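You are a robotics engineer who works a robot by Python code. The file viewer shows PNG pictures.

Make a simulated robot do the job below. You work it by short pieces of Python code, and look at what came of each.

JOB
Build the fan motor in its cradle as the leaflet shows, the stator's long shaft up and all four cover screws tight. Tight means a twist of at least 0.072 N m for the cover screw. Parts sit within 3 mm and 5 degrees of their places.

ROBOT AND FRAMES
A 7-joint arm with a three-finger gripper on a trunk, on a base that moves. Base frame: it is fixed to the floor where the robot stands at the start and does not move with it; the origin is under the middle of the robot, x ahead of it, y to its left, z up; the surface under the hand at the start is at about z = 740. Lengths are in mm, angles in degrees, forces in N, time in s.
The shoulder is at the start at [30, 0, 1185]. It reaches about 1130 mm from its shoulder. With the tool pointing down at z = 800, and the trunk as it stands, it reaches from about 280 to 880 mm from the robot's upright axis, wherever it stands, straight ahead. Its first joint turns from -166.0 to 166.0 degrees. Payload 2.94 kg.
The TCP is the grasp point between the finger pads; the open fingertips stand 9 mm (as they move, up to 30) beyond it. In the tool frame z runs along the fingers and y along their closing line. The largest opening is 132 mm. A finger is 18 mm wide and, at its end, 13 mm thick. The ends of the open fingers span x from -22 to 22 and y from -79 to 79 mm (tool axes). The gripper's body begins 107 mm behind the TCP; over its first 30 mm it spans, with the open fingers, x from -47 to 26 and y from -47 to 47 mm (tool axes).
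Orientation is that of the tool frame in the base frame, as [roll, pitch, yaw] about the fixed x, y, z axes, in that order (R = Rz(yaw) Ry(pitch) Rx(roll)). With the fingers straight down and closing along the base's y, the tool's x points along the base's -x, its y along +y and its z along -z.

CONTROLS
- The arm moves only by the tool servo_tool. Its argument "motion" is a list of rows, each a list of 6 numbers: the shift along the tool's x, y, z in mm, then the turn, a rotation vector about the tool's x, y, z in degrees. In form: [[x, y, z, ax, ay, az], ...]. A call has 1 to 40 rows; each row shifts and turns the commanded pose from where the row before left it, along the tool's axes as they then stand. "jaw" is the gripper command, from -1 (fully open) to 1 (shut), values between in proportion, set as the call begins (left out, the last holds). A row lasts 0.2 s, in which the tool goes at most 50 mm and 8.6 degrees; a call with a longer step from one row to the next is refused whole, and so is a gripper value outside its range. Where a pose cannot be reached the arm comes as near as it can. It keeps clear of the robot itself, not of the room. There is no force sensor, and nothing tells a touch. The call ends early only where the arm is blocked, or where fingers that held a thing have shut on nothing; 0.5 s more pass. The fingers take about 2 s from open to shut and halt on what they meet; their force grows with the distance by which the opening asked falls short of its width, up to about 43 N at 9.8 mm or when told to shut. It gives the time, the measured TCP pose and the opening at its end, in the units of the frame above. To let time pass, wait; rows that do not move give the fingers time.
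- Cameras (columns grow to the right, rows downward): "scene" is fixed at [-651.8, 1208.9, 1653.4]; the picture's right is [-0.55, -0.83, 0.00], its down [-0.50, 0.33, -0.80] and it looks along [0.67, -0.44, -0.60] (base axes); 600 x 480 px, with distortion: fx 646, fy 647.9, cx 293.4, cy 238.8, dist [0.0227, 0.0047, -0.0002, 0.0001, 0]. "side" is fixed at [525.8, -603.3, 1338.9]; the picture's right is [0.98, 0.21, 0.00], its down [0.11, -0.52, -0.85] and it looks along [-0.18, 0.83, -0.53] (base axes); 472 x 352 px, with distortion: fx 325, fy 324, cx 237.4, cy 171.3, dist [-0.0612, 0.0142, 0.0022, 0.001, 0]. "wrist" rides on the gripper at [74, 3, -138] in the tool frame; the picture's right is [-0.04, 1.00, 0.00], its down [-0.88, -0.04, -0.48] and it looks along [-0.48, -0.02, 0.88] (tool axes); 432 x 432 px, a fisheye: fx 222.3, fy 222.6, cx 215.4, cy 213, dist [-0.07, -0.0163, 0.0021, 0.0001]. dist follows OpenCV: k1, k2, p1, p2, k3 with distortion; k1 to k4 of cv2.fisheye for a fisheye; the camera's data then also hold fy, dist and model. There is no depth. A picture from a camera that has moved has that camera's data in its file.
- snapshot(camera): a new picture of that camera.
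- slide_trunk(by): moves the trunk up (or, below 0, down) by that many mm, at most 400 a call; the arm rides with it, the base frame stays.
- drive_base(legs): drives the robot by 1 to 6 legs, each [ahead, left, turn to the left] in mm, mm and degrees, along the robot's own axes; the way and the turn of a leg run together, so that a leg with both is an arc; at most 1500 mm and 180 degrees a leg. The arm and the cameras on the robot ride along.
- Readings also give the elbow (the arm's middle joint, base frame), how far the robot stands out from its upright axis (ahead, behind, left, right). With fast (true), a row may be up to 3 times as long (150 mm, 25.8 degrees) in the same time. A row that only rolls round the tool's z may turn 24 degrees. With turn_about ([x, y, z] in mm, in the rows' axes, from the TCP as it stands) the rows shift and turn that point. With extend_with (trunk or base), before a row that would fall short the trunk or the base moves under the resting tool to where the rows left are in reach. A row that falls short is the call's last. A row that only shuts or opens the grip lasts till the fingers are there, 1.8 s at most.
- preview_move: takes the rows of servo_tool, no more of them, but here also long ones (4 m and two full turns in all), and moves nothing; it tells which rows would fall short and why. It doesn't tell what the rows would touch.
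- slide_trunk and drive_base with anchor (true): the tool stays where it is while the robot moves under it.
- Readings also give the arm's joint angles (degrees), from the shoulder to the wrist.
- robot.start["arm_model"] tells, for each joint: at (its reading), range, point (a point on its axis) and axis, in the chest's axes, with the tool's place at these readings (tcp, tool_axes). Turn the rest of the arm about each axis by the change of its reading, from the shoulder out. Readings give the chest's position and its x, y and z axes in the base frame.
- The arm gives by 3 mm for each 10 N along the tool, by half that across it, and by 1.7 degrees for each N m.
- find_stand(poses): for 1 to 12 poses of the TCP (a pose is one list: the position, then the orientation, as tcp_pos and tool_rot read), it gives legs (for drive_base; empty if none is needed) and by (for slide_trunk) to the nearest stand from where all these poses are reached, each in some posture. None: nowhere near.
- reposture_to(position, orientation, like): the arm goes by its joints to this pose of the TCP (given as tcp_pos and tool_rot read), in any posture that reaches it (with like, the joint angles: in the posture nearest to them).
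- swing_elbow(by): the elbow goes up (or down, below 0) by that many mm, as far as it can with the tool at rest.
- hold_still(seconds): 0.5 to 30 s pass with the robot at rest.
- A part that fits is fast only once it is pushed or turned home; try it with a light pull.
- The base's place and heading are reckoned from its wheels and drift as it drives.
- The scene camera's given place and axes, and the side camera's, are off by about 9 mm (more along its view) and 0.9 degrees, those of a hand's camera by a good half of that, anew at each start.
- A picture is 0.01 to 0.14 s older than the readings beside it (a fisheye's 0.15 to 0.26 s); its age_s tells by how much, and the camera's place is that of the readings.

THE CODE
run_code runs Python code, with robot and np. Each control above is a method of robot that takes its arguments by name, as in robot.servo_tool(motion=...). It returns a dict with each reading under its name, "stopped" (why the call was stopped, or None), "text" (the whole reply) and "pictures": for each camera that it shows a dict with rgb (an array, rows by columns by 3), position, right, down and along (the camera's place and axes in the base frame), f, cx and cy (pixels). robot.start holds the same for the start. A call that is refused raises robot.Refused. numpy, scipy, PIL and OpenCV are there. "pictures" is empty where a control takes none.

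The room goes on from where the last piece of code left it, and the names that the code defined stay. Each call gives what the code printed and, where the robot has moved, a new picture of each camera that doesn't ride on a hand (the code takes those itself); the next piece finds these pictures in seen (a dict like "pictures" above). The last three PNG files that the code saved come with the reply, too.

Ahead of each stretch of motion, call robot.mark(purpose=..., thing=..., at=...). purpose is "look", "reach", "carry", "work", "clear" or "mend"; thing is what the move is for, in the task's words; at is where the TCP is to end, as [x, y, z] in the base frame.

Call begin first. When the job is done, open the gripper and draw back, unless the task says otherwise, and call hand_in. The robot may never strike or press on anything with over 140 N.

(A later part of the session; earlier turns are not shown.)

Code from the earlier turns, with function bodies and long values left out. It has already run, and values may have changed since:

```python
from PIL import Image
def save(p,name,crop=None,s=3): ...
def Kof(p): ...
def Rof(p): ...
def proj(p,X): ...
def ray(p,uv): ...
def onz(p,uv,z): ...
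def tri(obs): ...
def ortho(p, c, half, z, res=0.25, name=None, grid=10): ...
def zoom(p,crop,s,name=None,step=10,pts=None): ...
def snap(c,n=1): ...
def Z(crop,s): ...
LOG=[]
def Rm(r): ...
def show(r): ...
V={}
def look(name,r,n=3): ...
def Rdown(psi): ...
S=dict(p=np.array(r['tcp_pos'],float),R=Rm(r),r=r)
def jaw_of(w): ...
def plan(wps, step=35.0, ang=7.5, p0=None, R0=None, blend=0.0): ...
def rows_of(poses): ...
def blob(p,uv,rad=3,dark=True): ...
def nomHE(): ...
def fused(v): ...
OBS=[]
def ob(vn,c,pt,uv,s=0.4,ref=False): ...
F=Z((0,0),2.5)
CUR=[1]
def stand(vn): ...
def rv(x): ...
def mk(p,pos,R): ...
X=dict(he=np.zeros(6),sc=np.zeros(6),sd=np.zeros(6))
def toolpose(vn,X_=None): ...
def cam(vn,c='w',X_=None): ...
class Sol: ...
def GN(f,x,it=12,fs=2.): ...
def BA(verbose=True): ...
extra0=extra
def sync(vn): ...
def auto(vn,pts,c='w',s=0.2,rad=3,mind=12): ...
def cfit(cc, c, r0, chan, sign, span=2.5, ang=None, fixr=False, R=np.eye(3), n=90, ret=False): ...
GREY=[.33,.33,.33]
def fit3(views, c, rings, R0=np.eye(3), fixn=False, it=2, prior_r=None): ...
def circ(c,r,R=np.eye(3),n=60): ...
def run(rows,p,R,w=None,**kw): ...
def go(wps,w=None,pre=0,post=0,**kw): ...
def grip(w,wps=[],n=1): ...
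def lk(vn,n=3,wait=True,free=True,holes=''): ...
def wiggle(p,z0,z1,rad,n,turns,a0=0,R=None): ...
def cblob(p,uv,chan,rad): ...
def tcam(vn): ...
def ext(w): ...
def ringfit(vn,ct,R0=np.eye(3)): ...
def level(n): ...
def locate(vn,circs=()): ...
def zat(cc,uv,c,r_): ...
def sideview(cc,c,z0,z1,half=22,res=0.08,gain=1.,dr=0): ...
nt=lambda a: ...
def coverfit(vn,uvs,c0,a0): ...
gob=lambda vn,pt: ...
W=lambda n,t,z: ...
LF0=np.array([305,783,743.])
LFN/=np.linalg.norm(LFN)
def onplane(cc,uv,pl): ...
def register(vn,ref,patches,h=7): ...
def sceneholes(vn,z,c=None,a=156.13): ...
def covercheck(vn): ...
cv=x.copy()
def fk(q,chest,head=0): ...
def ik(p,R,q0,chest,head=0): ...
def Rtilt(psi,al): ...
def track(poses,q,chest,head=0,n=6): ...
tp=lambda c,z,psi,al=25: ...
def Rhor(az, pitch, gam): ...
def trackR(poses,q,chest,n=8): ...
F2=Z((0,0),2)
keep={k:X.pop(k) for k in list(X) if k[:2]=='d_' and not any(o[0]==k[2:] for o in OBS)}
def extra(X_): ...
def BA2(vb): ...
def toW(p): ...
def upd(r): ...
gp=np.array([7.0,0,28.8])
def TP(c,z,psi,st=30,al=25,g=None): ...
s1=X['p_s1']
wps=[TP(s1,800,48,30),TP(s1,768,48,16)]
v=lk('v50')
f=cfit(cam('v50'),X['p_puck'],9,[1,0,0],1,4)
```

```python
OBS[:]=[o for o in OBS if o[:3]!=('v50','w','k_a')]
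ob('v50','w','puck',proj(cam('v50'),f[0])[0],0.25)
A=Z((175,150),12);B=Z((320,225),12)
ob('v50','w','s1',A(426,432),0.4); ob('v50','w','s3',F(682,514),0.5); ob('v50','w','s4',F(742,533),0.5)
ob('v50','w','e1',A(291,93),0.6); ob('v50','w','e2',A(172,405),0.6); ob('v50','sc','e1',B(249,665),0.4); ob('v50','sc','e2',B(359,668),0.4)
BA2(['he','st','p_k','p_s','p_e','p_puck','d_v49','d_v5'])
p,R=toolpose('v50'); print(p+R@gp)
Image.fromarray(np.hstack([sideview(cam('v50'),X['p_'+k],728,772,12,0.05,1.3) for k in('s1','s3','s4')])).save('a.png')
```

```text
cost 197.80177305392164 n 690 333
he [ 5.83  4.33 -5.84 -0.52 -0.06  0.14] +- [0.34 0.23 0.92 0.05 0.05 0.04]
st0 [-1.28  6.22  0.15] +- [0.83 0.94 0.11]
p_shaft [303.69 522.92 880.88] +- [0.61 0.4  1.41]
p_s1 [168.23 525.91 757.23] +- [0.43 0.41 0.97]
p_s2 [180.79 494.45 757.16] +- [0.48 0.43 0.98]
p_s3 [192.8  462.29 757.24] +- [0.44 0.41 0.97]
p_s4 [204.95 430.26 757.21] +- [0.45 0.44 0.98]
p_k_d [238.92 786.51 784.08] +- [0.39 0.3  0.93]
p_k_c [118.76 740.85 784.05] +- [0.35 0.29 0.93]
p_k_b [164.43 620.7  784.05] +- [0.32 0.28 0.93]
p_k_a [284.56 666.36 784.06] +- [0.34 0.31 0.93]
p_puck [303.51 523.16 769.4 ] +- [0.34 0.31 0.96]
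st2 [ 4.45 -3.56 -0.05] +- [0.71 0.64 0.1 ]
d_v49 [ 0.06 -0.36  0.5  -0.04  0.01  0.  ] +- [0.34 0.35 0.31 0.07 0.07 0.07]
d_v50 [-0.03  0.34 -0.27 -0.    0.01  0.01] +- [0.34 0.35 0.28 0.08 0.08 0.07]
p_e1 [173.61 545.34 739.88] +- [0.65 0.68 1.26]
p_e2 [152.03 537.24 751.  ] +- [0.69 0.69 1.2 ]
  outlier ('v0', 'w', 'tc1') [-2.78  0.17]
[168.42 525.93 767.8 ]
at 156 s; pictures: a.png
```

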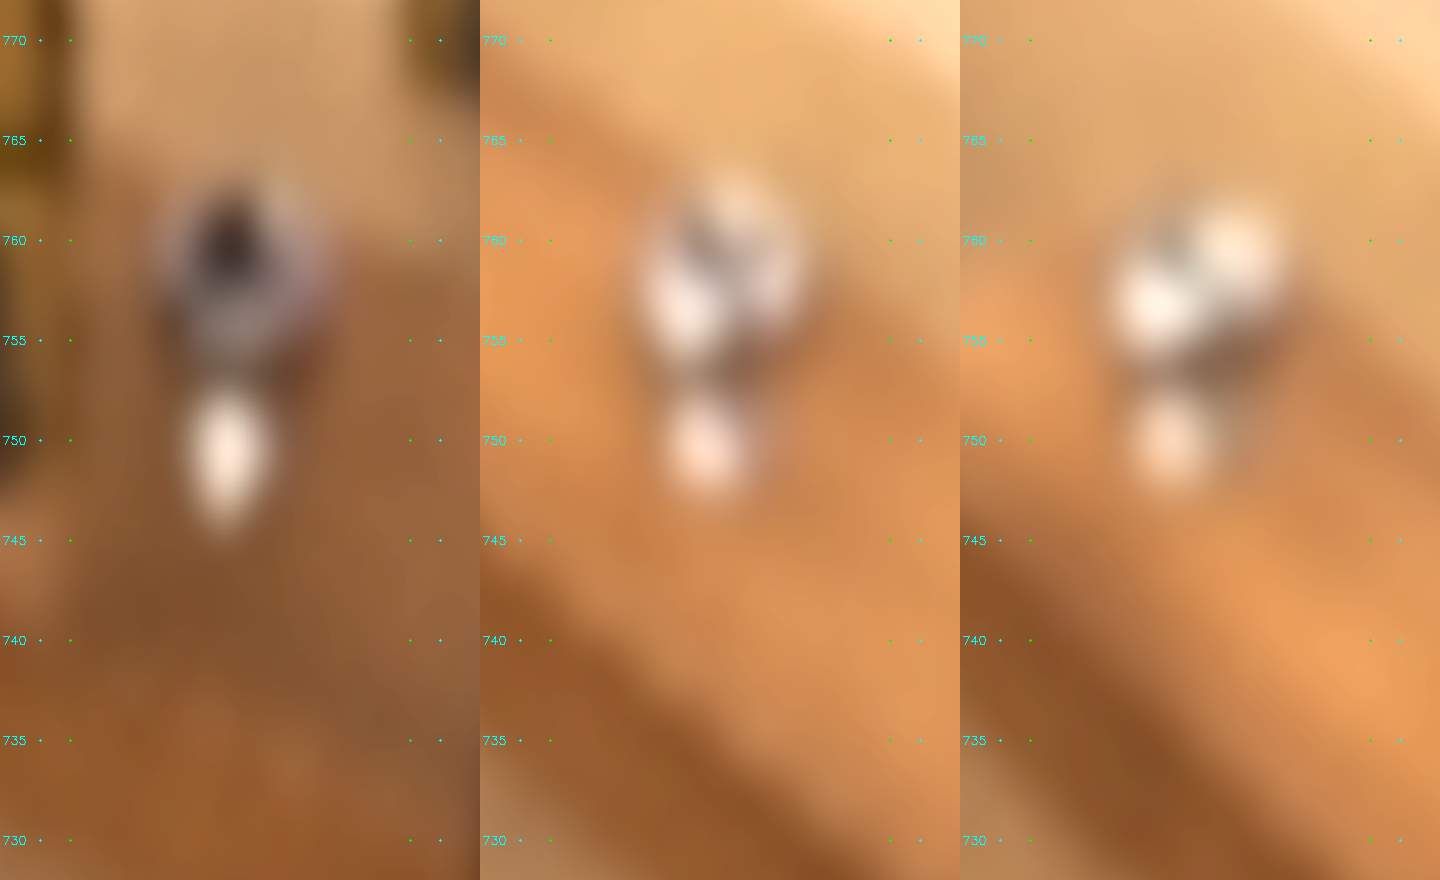

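```python
hc=np.mean([X['p_k_'+k] for k in 'abcd'],0); gp=np.array([7.0,0,28.2]); s1=X['p_s1']
sync('v50')
r=go([TP(s1,755.3,48,5)])
v=lk('v51')
def mark_puck(vn):
    f=cfit(cam(vn),X['p_puck'],10,[1,0,0],1,4); ob(vn,'w','puck',proj(cam(vn),f[0])[0],0.25)
auto('v51',['k_b'],rad=5); mark_puck('v51'); locate('v51'); p,R=sync('v51'); print('gp at',p+R@gp,'screw',s1)
zoom(v['w'],(175,160,255,240),12,'a.png',pts=proj(cam('v51'),[[s1[0],s1[1],759.4],[s1[0],s1[1],750]]))
zoom(v['sc'],(320,225,390,290),12,'b.png');
```

```text
t 156.8 pos [168.5, 535.9, 783.4] rot [-180.0, 25.0, 48.1] w 15.7 q [-13.9, 18.2, 36.3, 90.9, -16.3, 56.6, 157.8] stopped None
 rows 3 err [ 1.2   2.05 -0.42] rot err [0.  0.  0.1]
t 157.3 pos [168.3, 535.8, 783.6] rot [-180.0, 25.0, 48.1] w 15.7 q [-13.9, 18.2, 36.3, 90.9, -16.3, 56.6, 157.8] stopped None
v51 pose [171.96 531.22 784.11] [179.94  24.99  48.02] minus cmd [-0.    1.17  0.29]
v51 k_b [ 98.2  162.21] [0.8  1.79] 31.5
v51 d [ 0.22  0.93 -0.23 -0.05 -0.04 -0.19] cost 13.6 10 pose [172.18 532.15 783.88]
gp at [168.48 527.98 755.36] screw [168.23 525.91 757.23]
at 157 s; pictures: scene, side, a.png, b.png
```

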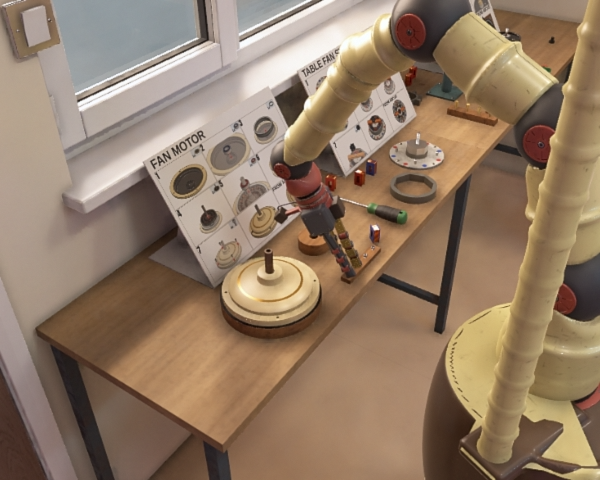

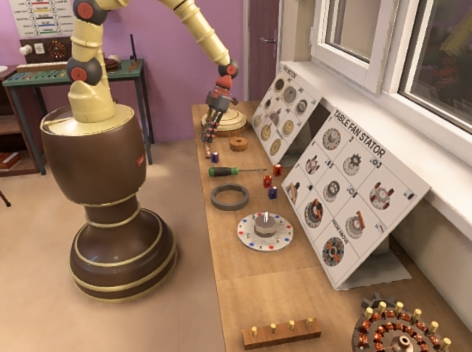

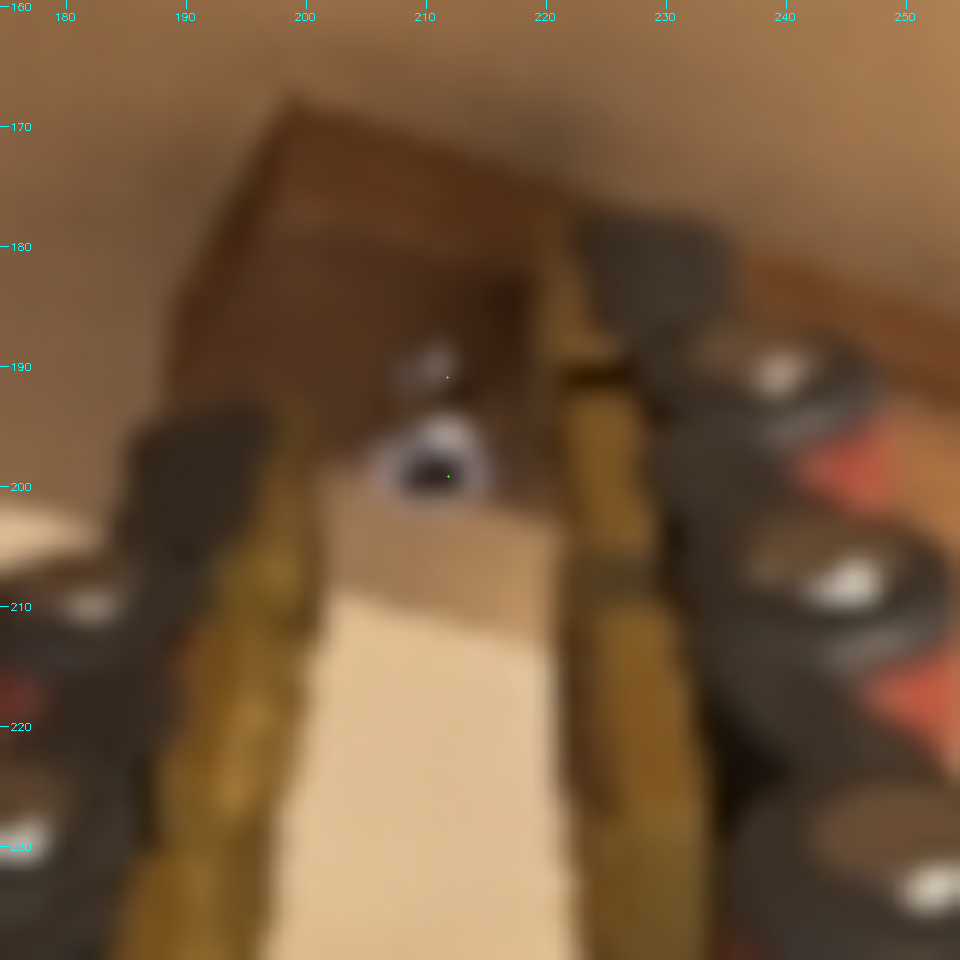

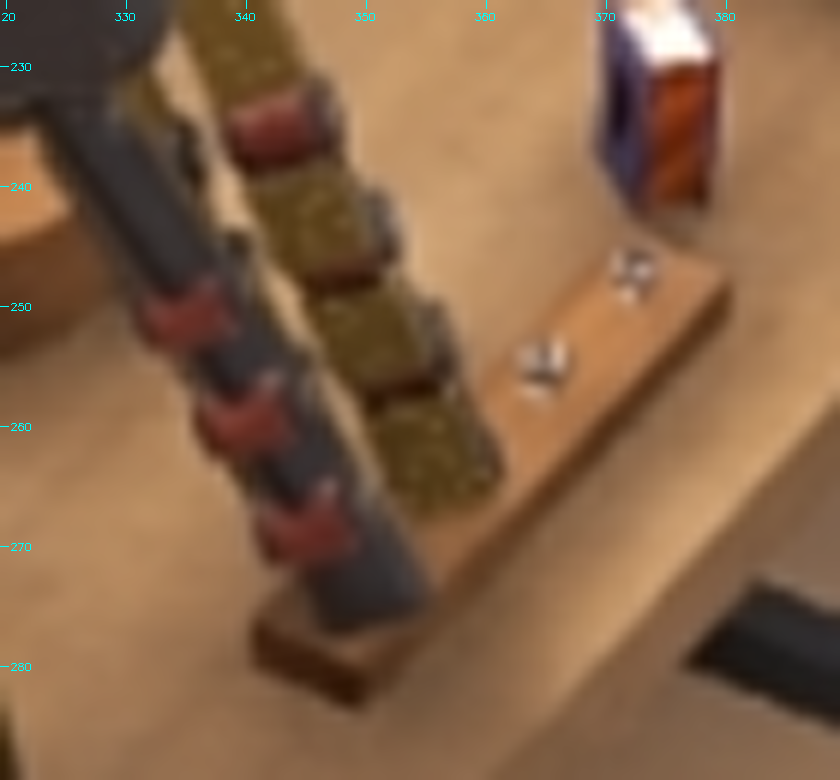

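```python
u=blob(V['v51']['w'],np.array([210.6,199.]),2); st=onz(cam('v51'),u,759.4); print(u,st)
r=go([TP(st,755.2,48)])
r=grip(0)
v=lk('v52',free=False)
robot.mark(purpose='carry',thing='cover screw',at=list(TP(X['p_k_d'],793,66)[0]))
p=S['p']
r=go([(p+[0,0,12],None,4),(p+[0,0,28],None,8)])
v=lk('v53')
Image.fromarray(np.hstack([zoom(V[k]['w'],(185,165,240,220),12) for k in('v52','v53')])).save('a.png')
zoom(v['sc'],(320,215,390,290),12,'b.png');
```

```text
[210.57 199.15] [167.54 526.73 759.4 ]
t 158.1 pos [168.5, 534.4, 783.8] rot [179.9, 24.8, 48.2] w 15.7 q [-13.8, 17.9, 36.4, 91.1, -16.4, 56.2, 157.8] stopped None
 rows 1 err [ 1.88 -0.28  0.08] rot err [ 0.09 -0.2   0.24]
t 159.3 pos [168.0, 533.0, 784.7] rot [179.9, 24.7, 48.0] w 8.7 q [-13.8, 17.8, 36.5, 91.3, -16.5, 56.0, 157.9] stopped None
 rows 1 err [ 1.38 -1.68  0.98] rot err [ 0.16 -0.27  0.04]
t 159.8 pos [168.0, 533.0, 784.7] rot [179.9, 24.7, 48.0] w 8.7 q [-13.8, 17.8, 36.5, 91.3, -16.5, 56.1, 157.9] stopped None
v52 pose [171.63 528.76 784.33] [179.8   24.72  47.99] minus cmd [ 0.36 -2.12  0.61]
t 162.0 pos [166.7, 535.0, 812.7] rot [179.9, 24.8, 48.0] w 8.7 q [-13.9, 15.6, 35.2, 92.0, -15.9, 58.8, 156.9] stopped None
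 rows 5 err [0.08 0.32 0.98] rot err [ 0.09 -0.2   0.04]
t 162.5 pos [166.6, 534.9, 812.5] rot [179.9, 24.8, 48.0] w 8.7 q [-13.8, 15.6, 35.2, 92.0, -15.9, 58.8, 156.9] stopped None
v53 pose [170.75 530.33 812.31] [179.9   24.82  47.97] minus cmd [-0.52 -0.54  0.59]
at 162 s; pictures: scene, side, a.png, b.png
```

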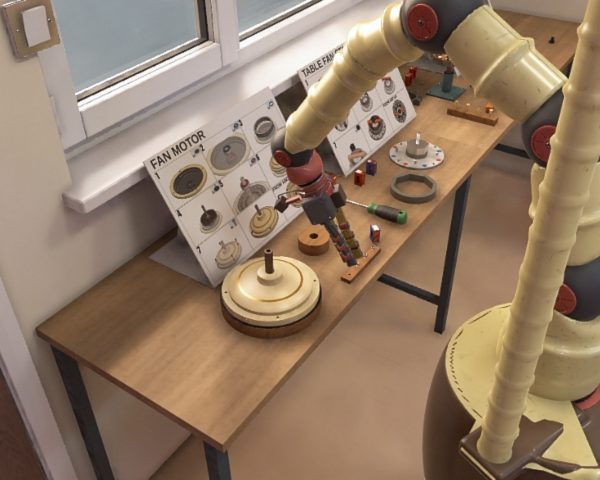

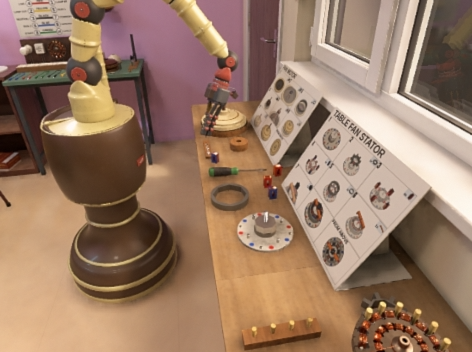

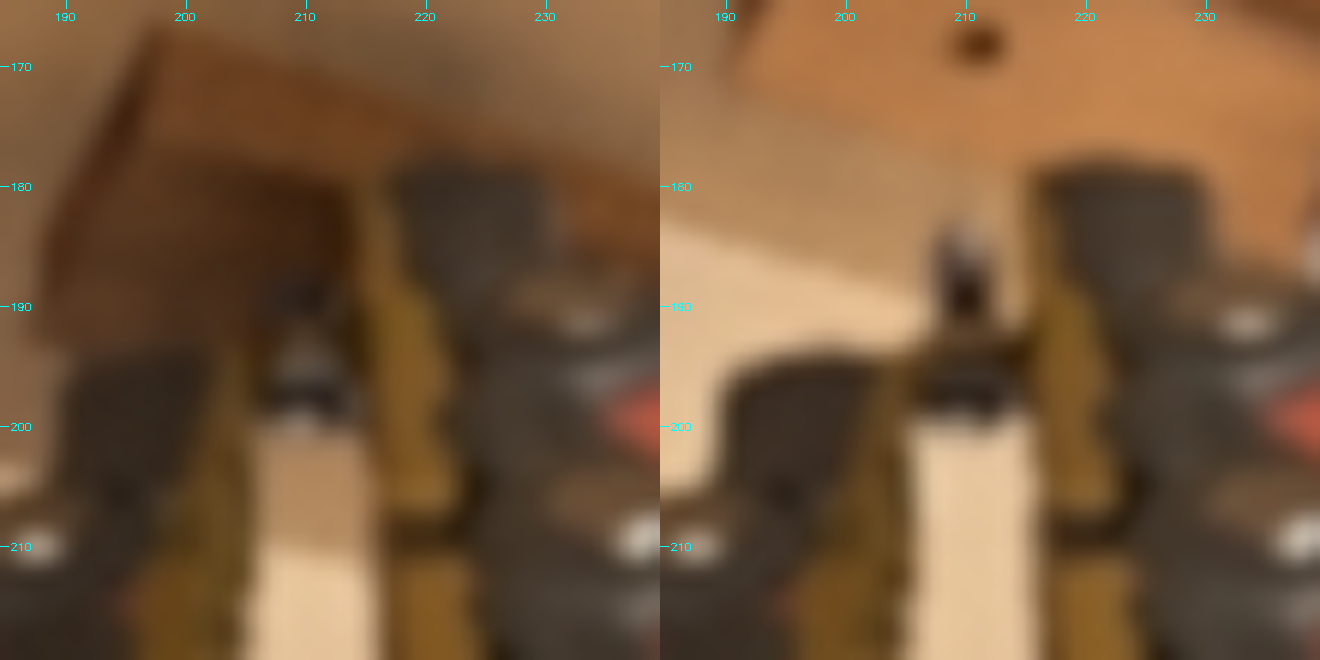

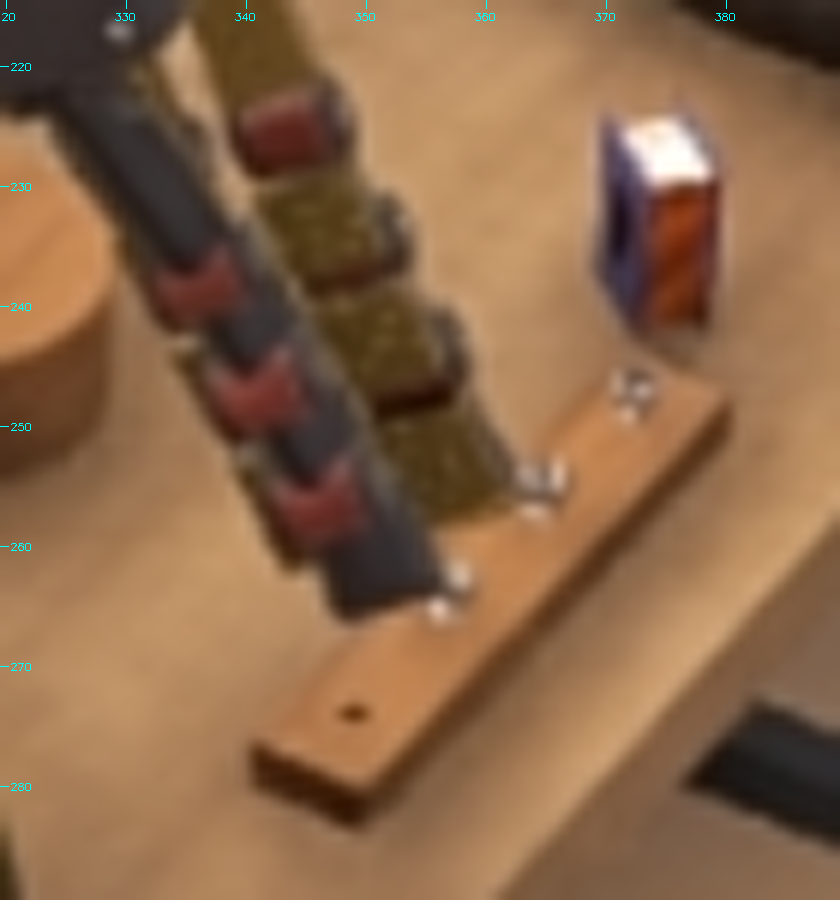

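```python
ob('v53','w','o1',(211,168),0.25,True); ob('v53','sc','o1',(349,273.8),0.2,True)
print(tri([(cam(o[0],o[1]),o[3]) for o in OBS if o[2]=='o1']))
p,R=toolpose('v52'); ht=R.T@(np.array([s1[0],s1[1],756.])-p); up=R.T@[0,0,1]; print(ht,up,proj(tcam('v52'),[ht+3.3*up,ht-12*up]))
kd=X['p_k_d']
wps=[TP([160,530],860,50,40),TP([140,660],900,56,45),TP([175,790],880,63,45),TP(kd,830,66,30),TP(kd,803,66,9)]
print(robot.preview_move(motion=plan(wps)[0])['text'])
# clearance of the hand to the shaft along the path
HP=np.array([[x_,y_,z_] for x_ in(-22,0,22) for y_ in(-25,25) for z_ in(28,0,-25,-50,-80)]+[[x_,y_,z_] for x_ in(-50,0,28) for y_ in(-48,0,48) for z_ in(-107,-150)]+[[x_,y_,z_] for x_ in(60,105) for y_ in(-15,25) for z_ in(-125,-160)])
def clear(rows,p=None,R=None,P_=None):
    p=S['p'].copy() if p is None else p; R=S['R'].copy() if R is None else R; m=[];l=[]
    for w_ in rows:
        p=p+R@w_[:3]; R=R@rv(w_[3:]); Q=p+(HP if P_ is None else P_)@R.T
        m.append(np.hypot(np.hypot(*(Q[:,:2]-hc[:2]).T),np.maximum(Q[:,2]-876,0)).min()-9)
        l.append((((Q-LF0)@LFN)*np.sign((hc-LF0)@LFN)).min())
    print('shaft clearance',np.min(m).round(),'leaflet',np.min(l).round())
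clear(plan(wps,blend=2)[0])
wps=[TP([165,530],860,50,40),TP([170,600],905,54,40),TP([215,770],905,63,45),TP(kd,850,66,30),TP(kd,803,66,12)]
clear(plan(wps,blend=2)[0])
r=go(wps,blend=2)
v=lk('v54')
save(v['w'],'w.png',s=2.5)
zoom(v['w'],(175,150,255,230),12,'a.png',pts=proj(cam('v54'),[kd]))
zoom(v['sc'],(195,250,265,320),12,'b.png');
```

```text
(array([168.17, 525.93, 751.02]), [array([-0. , -0.1]), array([ 0., -0.])])
[ 7.85 -0.71 27.57] [-0.42  0.   -0.91] [[209.37 196.65]
 [209.36 183.56]]
every row is in reach
shaft clearance 18.0 leaflet 23.0
shaft clearance 24.0 leaflet 23.0
t 166.6 pos [236.2, 795.5, 830.6] rot [-179.6, 24.8, 66.3] w 8.7 q [-35.5, 35.7, 24.5, 67.0, -12.3, 74.8, 155.2] stopped None
 rows 16 err [-0.09  0.04 -0.92] rot err [0.33 0.25 0.13]
t 167.1 pos [236.5, 795.5, 830.7] rot [-179.6, 24.8, 66.3] w 8.7 q [-35.5, 35.7, 24.4, 66.9, -12.3, 74.8, 155.2] stopped None
v54 pose [240.93 791.36 830.45] [-179.62   24.77   66.25] minus cmd [-0.25 -0.24 -1.07]
at 167 s; pictures: scene, side, w.png, a.png, b.png
```

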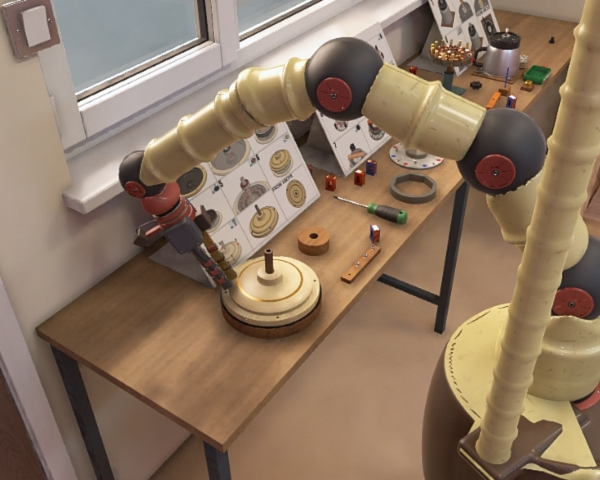

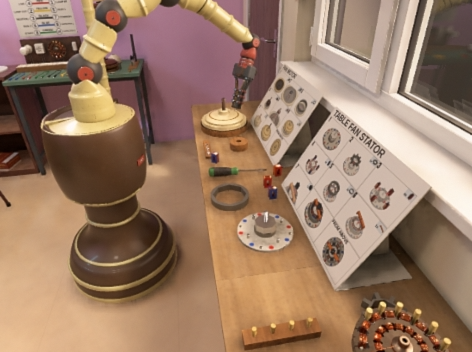

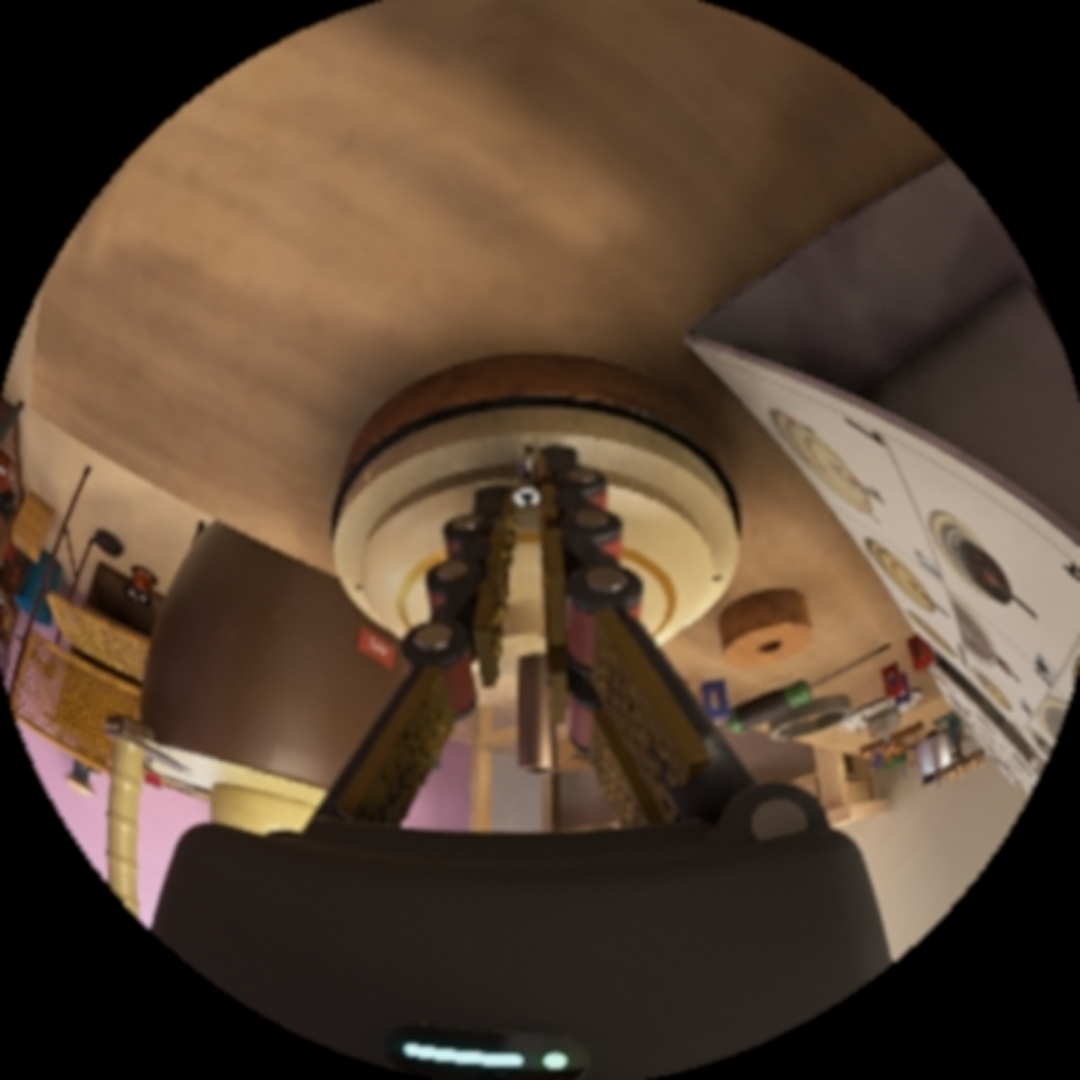

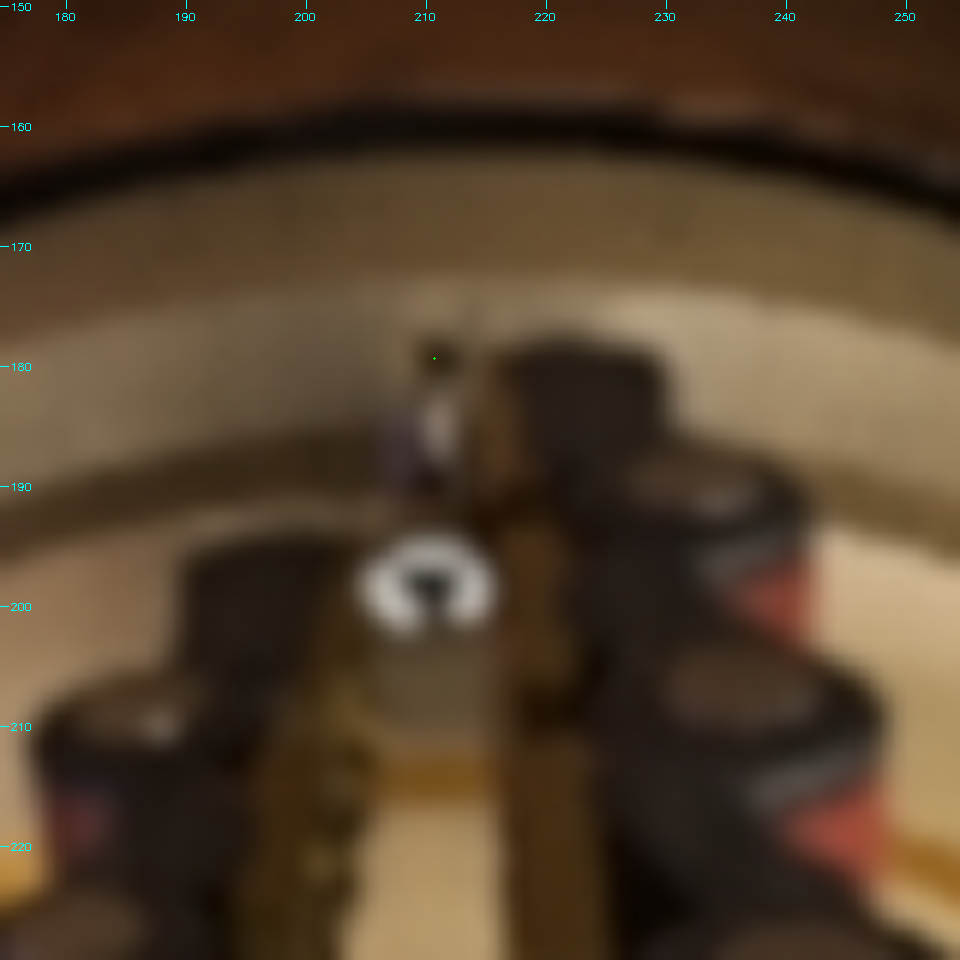

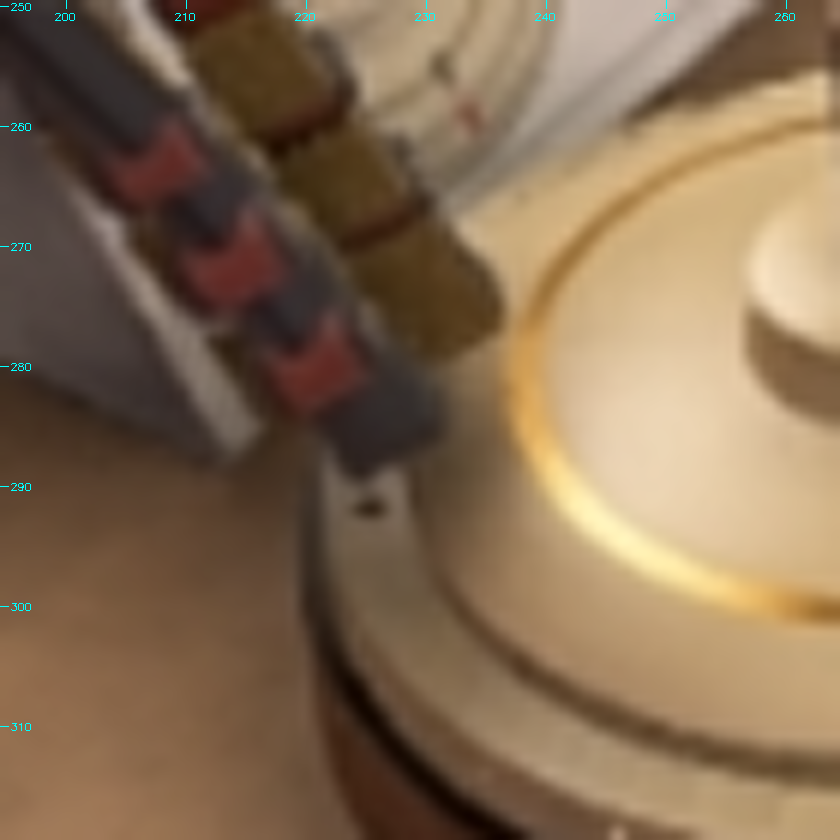

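```python
def screw_in_hand(vn,rec,end,drop):
    p,R=toolpose(vn); cc=cam(vn); top=onz(cc,rec,p[2]-drop); out=R[:,0].copy(); out[2]=0; out/=np.linalg.norm(out)
    d=ray(cc,end)[0]; o=cc['position']; tip=o+d*(((top+1.6*out-o)@out)/(d@out))-1.6*out
    print('top',top,'tip',tip,'len',top[2]-tip[2],'in tool',R.T@(top-p),R.T@(tip-p)); return R.T@(top-p),R.T@(tip-p)
rec=blob(V['v54']['w'],np.array([210.2,198.5]),2); print(rec)
ob('v54','w','k_a',F(717,578),0.4,True); ob('v54','w','k_d',(210.9,179.2),0.3); mark_puck('v54'); ob('v54','w','lf2',F(683,336),1.0)
locate('v54',[(hc,99.2,GREY,-1,np.r_[np.arange(10,60,3),np.arange(75,125,3)])])
tt,tb=screw_in_hand('v54',rec,(209.7,181.6),784.3-759.6); print(kd,onz(cam('v54'),(210.9,179.2),kd[2]))
im=dict(V['v54']['w']); im['rgb']=np.clip(im['rgb']*2.2,0,255).astype(np.uint8)
Image.fromarray(np.hstack([zoom(im,(198,170,222,206),24,step=5),zoom(V['v53']['w'],(198,170,222,206),24,step=5)])).save('a.png')
```

```text
[210.54 198.76]
v54 d [ 0.24 -0.11 -0.2  -0.02  0.01  0.  ] cost 20.9 43 pose [241.18 791.25 830.25]
top [238.42 785.07 805.55] tip [237.74 785.36 786.77] len 18.78092037063709 in tool [ 4.21  0.14 25.26] [12.09 -0.49 42.32]
[238.92 786.51 784.08] [239.49 786.68 784.08]
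at 167 s; pictures: a.png
```

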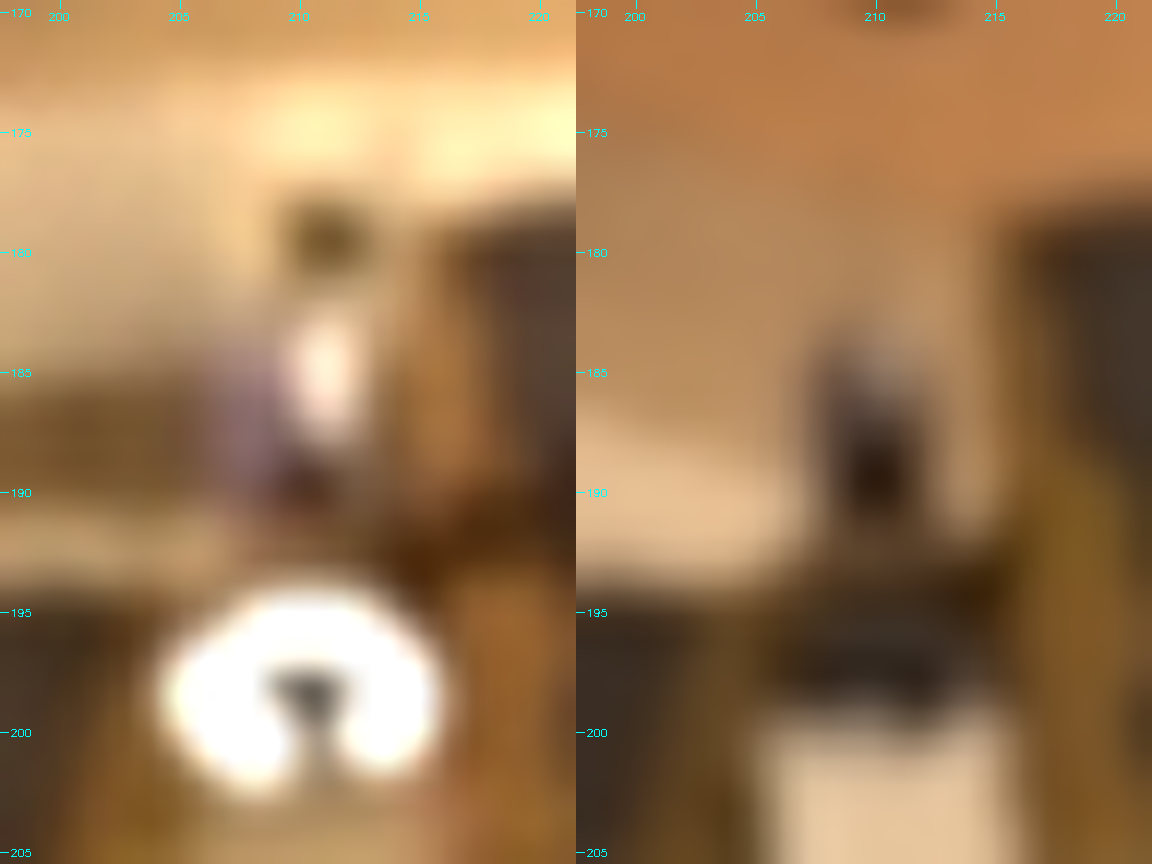

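```python
def bright(p,g=2.0):
    q=dict(p); q['rgb']=(255*(p['rgb']/255.)**(1/g)).astype(np.uint8); return q
def tipto(q,st=50,R=None):
    R=S['R'] if R is None else R; return (np.array(q)-R@tb,R,st)
tb=np.array([11.9,-0.4,41.9]); sync('v54'); hd=np.array([239.4,786.6,784.08]); out=np.array([np.cos(np.radians(66)),np.sin(np.radians(66)),0])
r=go([tipto(hd+0.7*out+[0,0,0.7],1.5)])
v=lk('v55')
def marks(vn,ref,pp): register(vn,ref,[(F(*a),pl) for a,pl in pp])
PD=[((400,435),779),((640,425),779),((717,578),784),((768,645),769),((692,342),'L'),((870,430),'L'),((345,530),782),((985,570),'L'),((530,400),772)]
marks('v55','v54',PD); p,R=sync('v55'); print('tip',p+R@tb-hd)
Image.fromarray(np.hstack([zoom(bright(V[k]['w'],1.4),(195,168,225,206),20,step=5,pts=proj(cam(k),[hd])) for k in('v54','v55')])).save('a.png')
```

```text
t 168.1 pos [238.8, 797.8, 827.6] rot [-179.6, 24.8, 66.3] w 8.7 q [-35.5, 36.4, 24.3, 66.3, -12.3, 74.9, 155.1] stopped None
 rows 3 err [ 0.66  0.78 -0.2 ] rot err [0.   0.02 0.04]
t 168.6 pos [238.8, 797.8, 827.6] rot [-179.6, 24.8, 66.3] w 8.7 q [-35.5, 36.3, 24.3, 66.3, -12.3, 74.9, 155.2] stopped None
v55 pose [243.74 792.76 828.15] [-179.68   24.79   66.25] minus cmd [ 0.71 -0.4   0.35]
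v55 d [ 0.08  0.32 -0.04 -0.01  0.05  0.04] rms [0.21 0.19 0.12 0.16 0.21 0.11 0.07 0.04 0.22] pose [243.82 793.09 828.12] [-179.64   24.82   66.31]
tip [1.08 0.54 1.01]
at 169 s; pictures: scene, side, a.png
```

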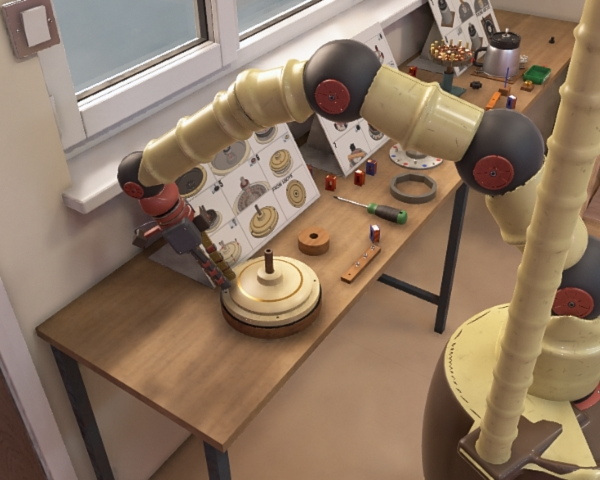

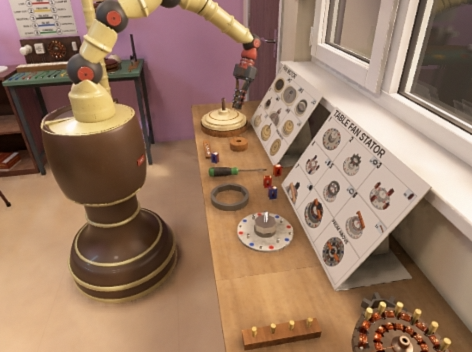

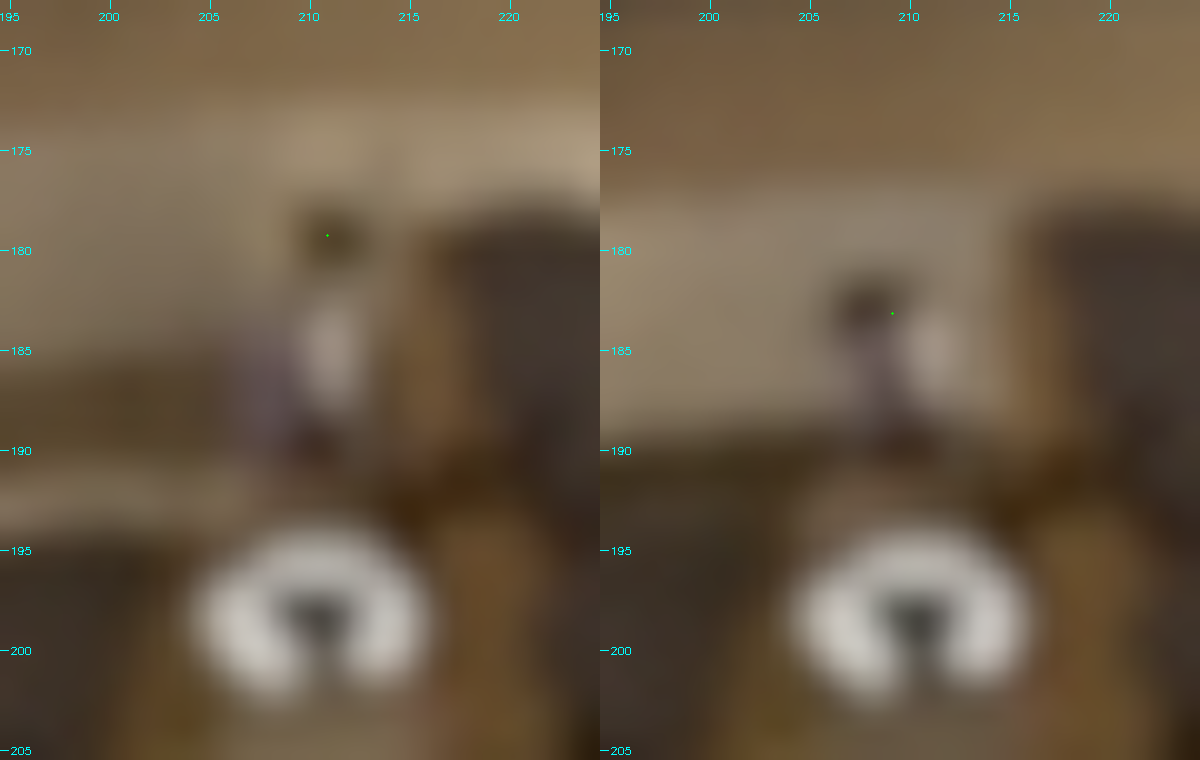

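```python
ty=S['R'][:,1]; p=S['p']-0.8*ty
r=go([(p+[0,0,-0.4],None),(p+[0,0,-1.1],None),(p-0.5*out+[0,0,-1.6],None),(p-1.0*out+[0,0,-2.1],None),(p-0.8*out+[0,0,-2.8],None),(p-0.8*out+[0,0,-3.5],None)])
v=lk('v56',free=False)
marks('v56','v54',PD); p,R=toolpose('v56'); print('tip',p+R@tb-hd,'minus cmd',p-S['p'])
Image.fromarray(np.hstack([zoom(bright(V[k]['w'],1.4),(195,168,225,206),20,step=5,pts=proj(cam(k),[hd])) for k in('v55','v56')])).save('a.png')
zoom(v['sc'],(195,250,265,320),12,'b.png');
```

```text
t 170.3 pos [237.4, 797.4, 823.2] rot [-179.6, 24.8, 66.3] w 8.7 q [-35.6, 36.4, 24.5, 66.5, -12.3, 74.5, 155.3] stopped None
 rows 6 err [-0.47  0.86 -1.42] rot err [ 0.04  0.02 -0.03]
t 170.8 pos [237.4, 797.4, 823.3] rot [-179.6, 24.8, 66.3] w 8.7 q [-35.6, 36.4, 24.5, 66.5, -12.3, 74.5, 155.3] stopped None
v56 pose [241.75 792.85 823.94] [-179.63   24.81   66.24] minus cmd [-1.01  0.17 -0.68]
v56 d [0.38 0.   0.38 0.01 0.05 0.08] rms [0.15 0.22 0.18 0.11 0.24 0.11 0.07 0.06 0.29] pose [242.13 792.85 824.32] [-179.57   24.82   66.34]
tip [-0.65  0.32 -2.78] minus cmd [-0.63  0.17 -0.3 ]
at 171 s; pictures: scene, side, a.png, b.png
```

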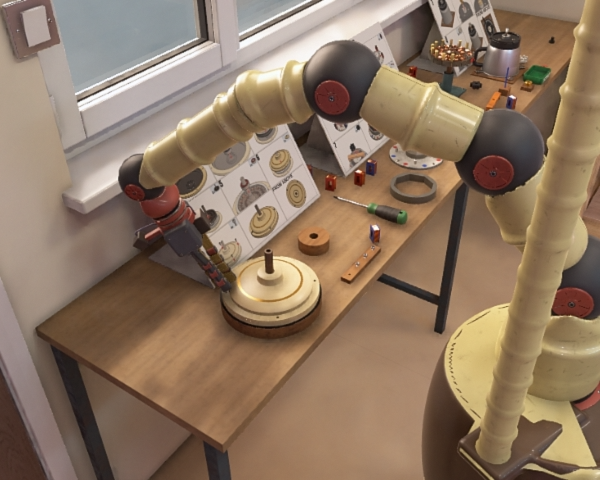

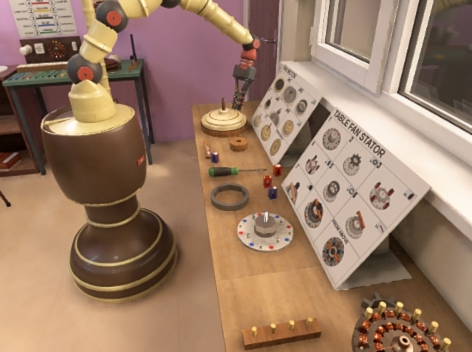

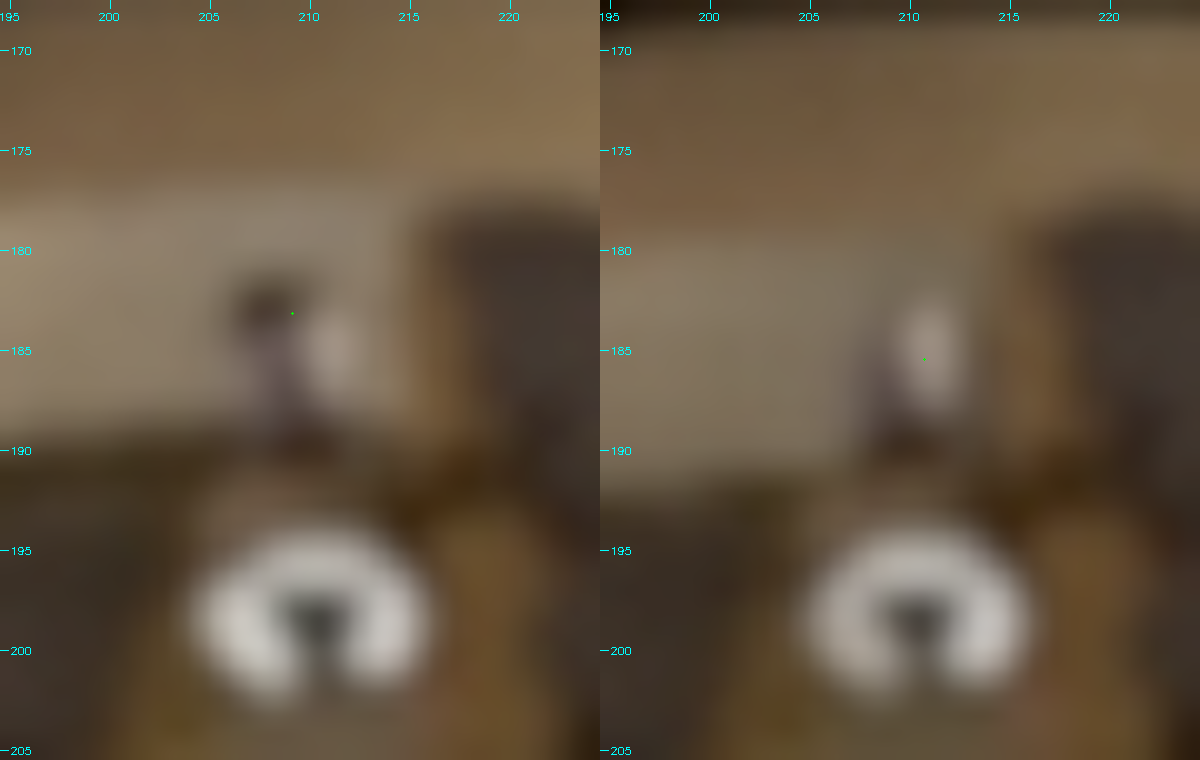

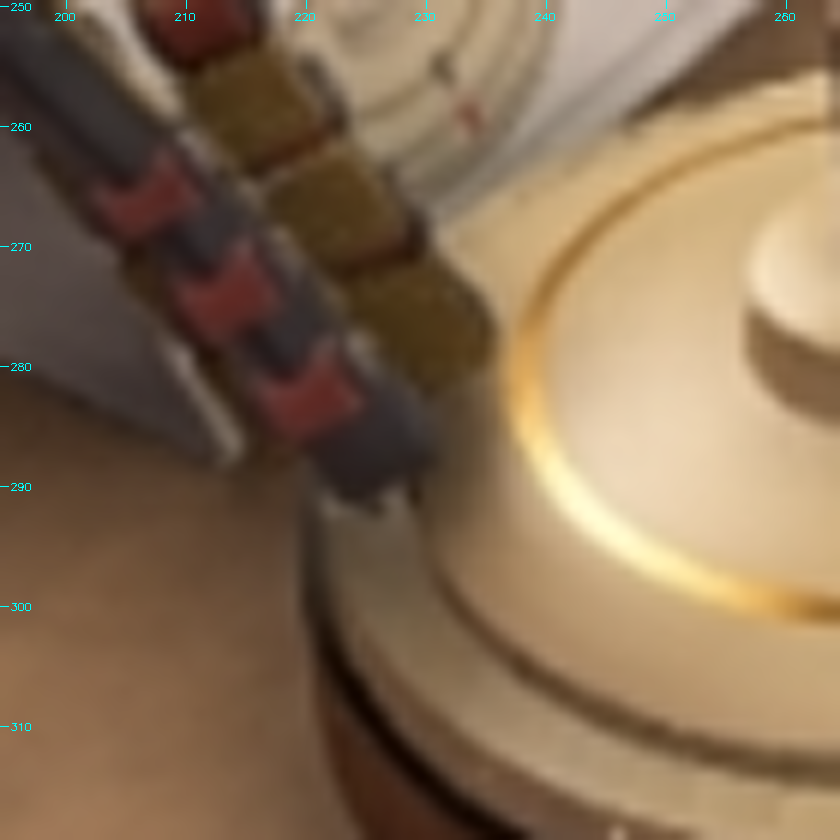

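```python
p=S['p']+0.3*ty
r=go([(p+[0,0,-3.3],None,1.1)])
v=lk('v57',free=False)
marks('v57','v54',PD); p,R=toolpose('v57'); print('tip',p+R@tb-hd,'minus cmd',p-S['p'])
Image.fromarray(np.hstack([zoom(bright(V[k]['w'],1.4),(195,168,225,206),20,step=5,pts=proj(cam(k),[hd])) for k in('v56','v57')])).save('a.png')
```

```text
t 171.6 pos [239.1, 796.5, 822.5] rot [-179.6, 24.8, 66.3] w 8.7 q [-35.6, 36.5, 24.5, 66.5, -12.3, 74.4, 155.3] stopped None
 rows 4 err [0.95 0.08 1.18] rot err [ 0.04  0.02 -0.03]
t 172.1 pos [239.2, 796.5, 822.6] rot [-179.5, 24.8, 66.3] w 8.7 q [-35.5, 36.6, 24.5, 66.4, -12.3, 74.5, 155.2] stopped None
v57 pose [243.35 792.36 823.17] [-179.56   24.8    66.21] minus cmd [ 0.31 -0.2   1.85]
v57 d [-0.8   0.28  0.08 -0.04  0.01  0.18] rms [0.18 0.24 0.19 0.14 0.18 0.1  0.06 0.07 0.36] pose [242.55 792.65 823.25] [-179.57   24.84   66.38]
tip [-0.23  0.1  -3.85] minus cmd [-0.49  0.09  1.93]
at 172 s; pictures: scene, side, a.png
```

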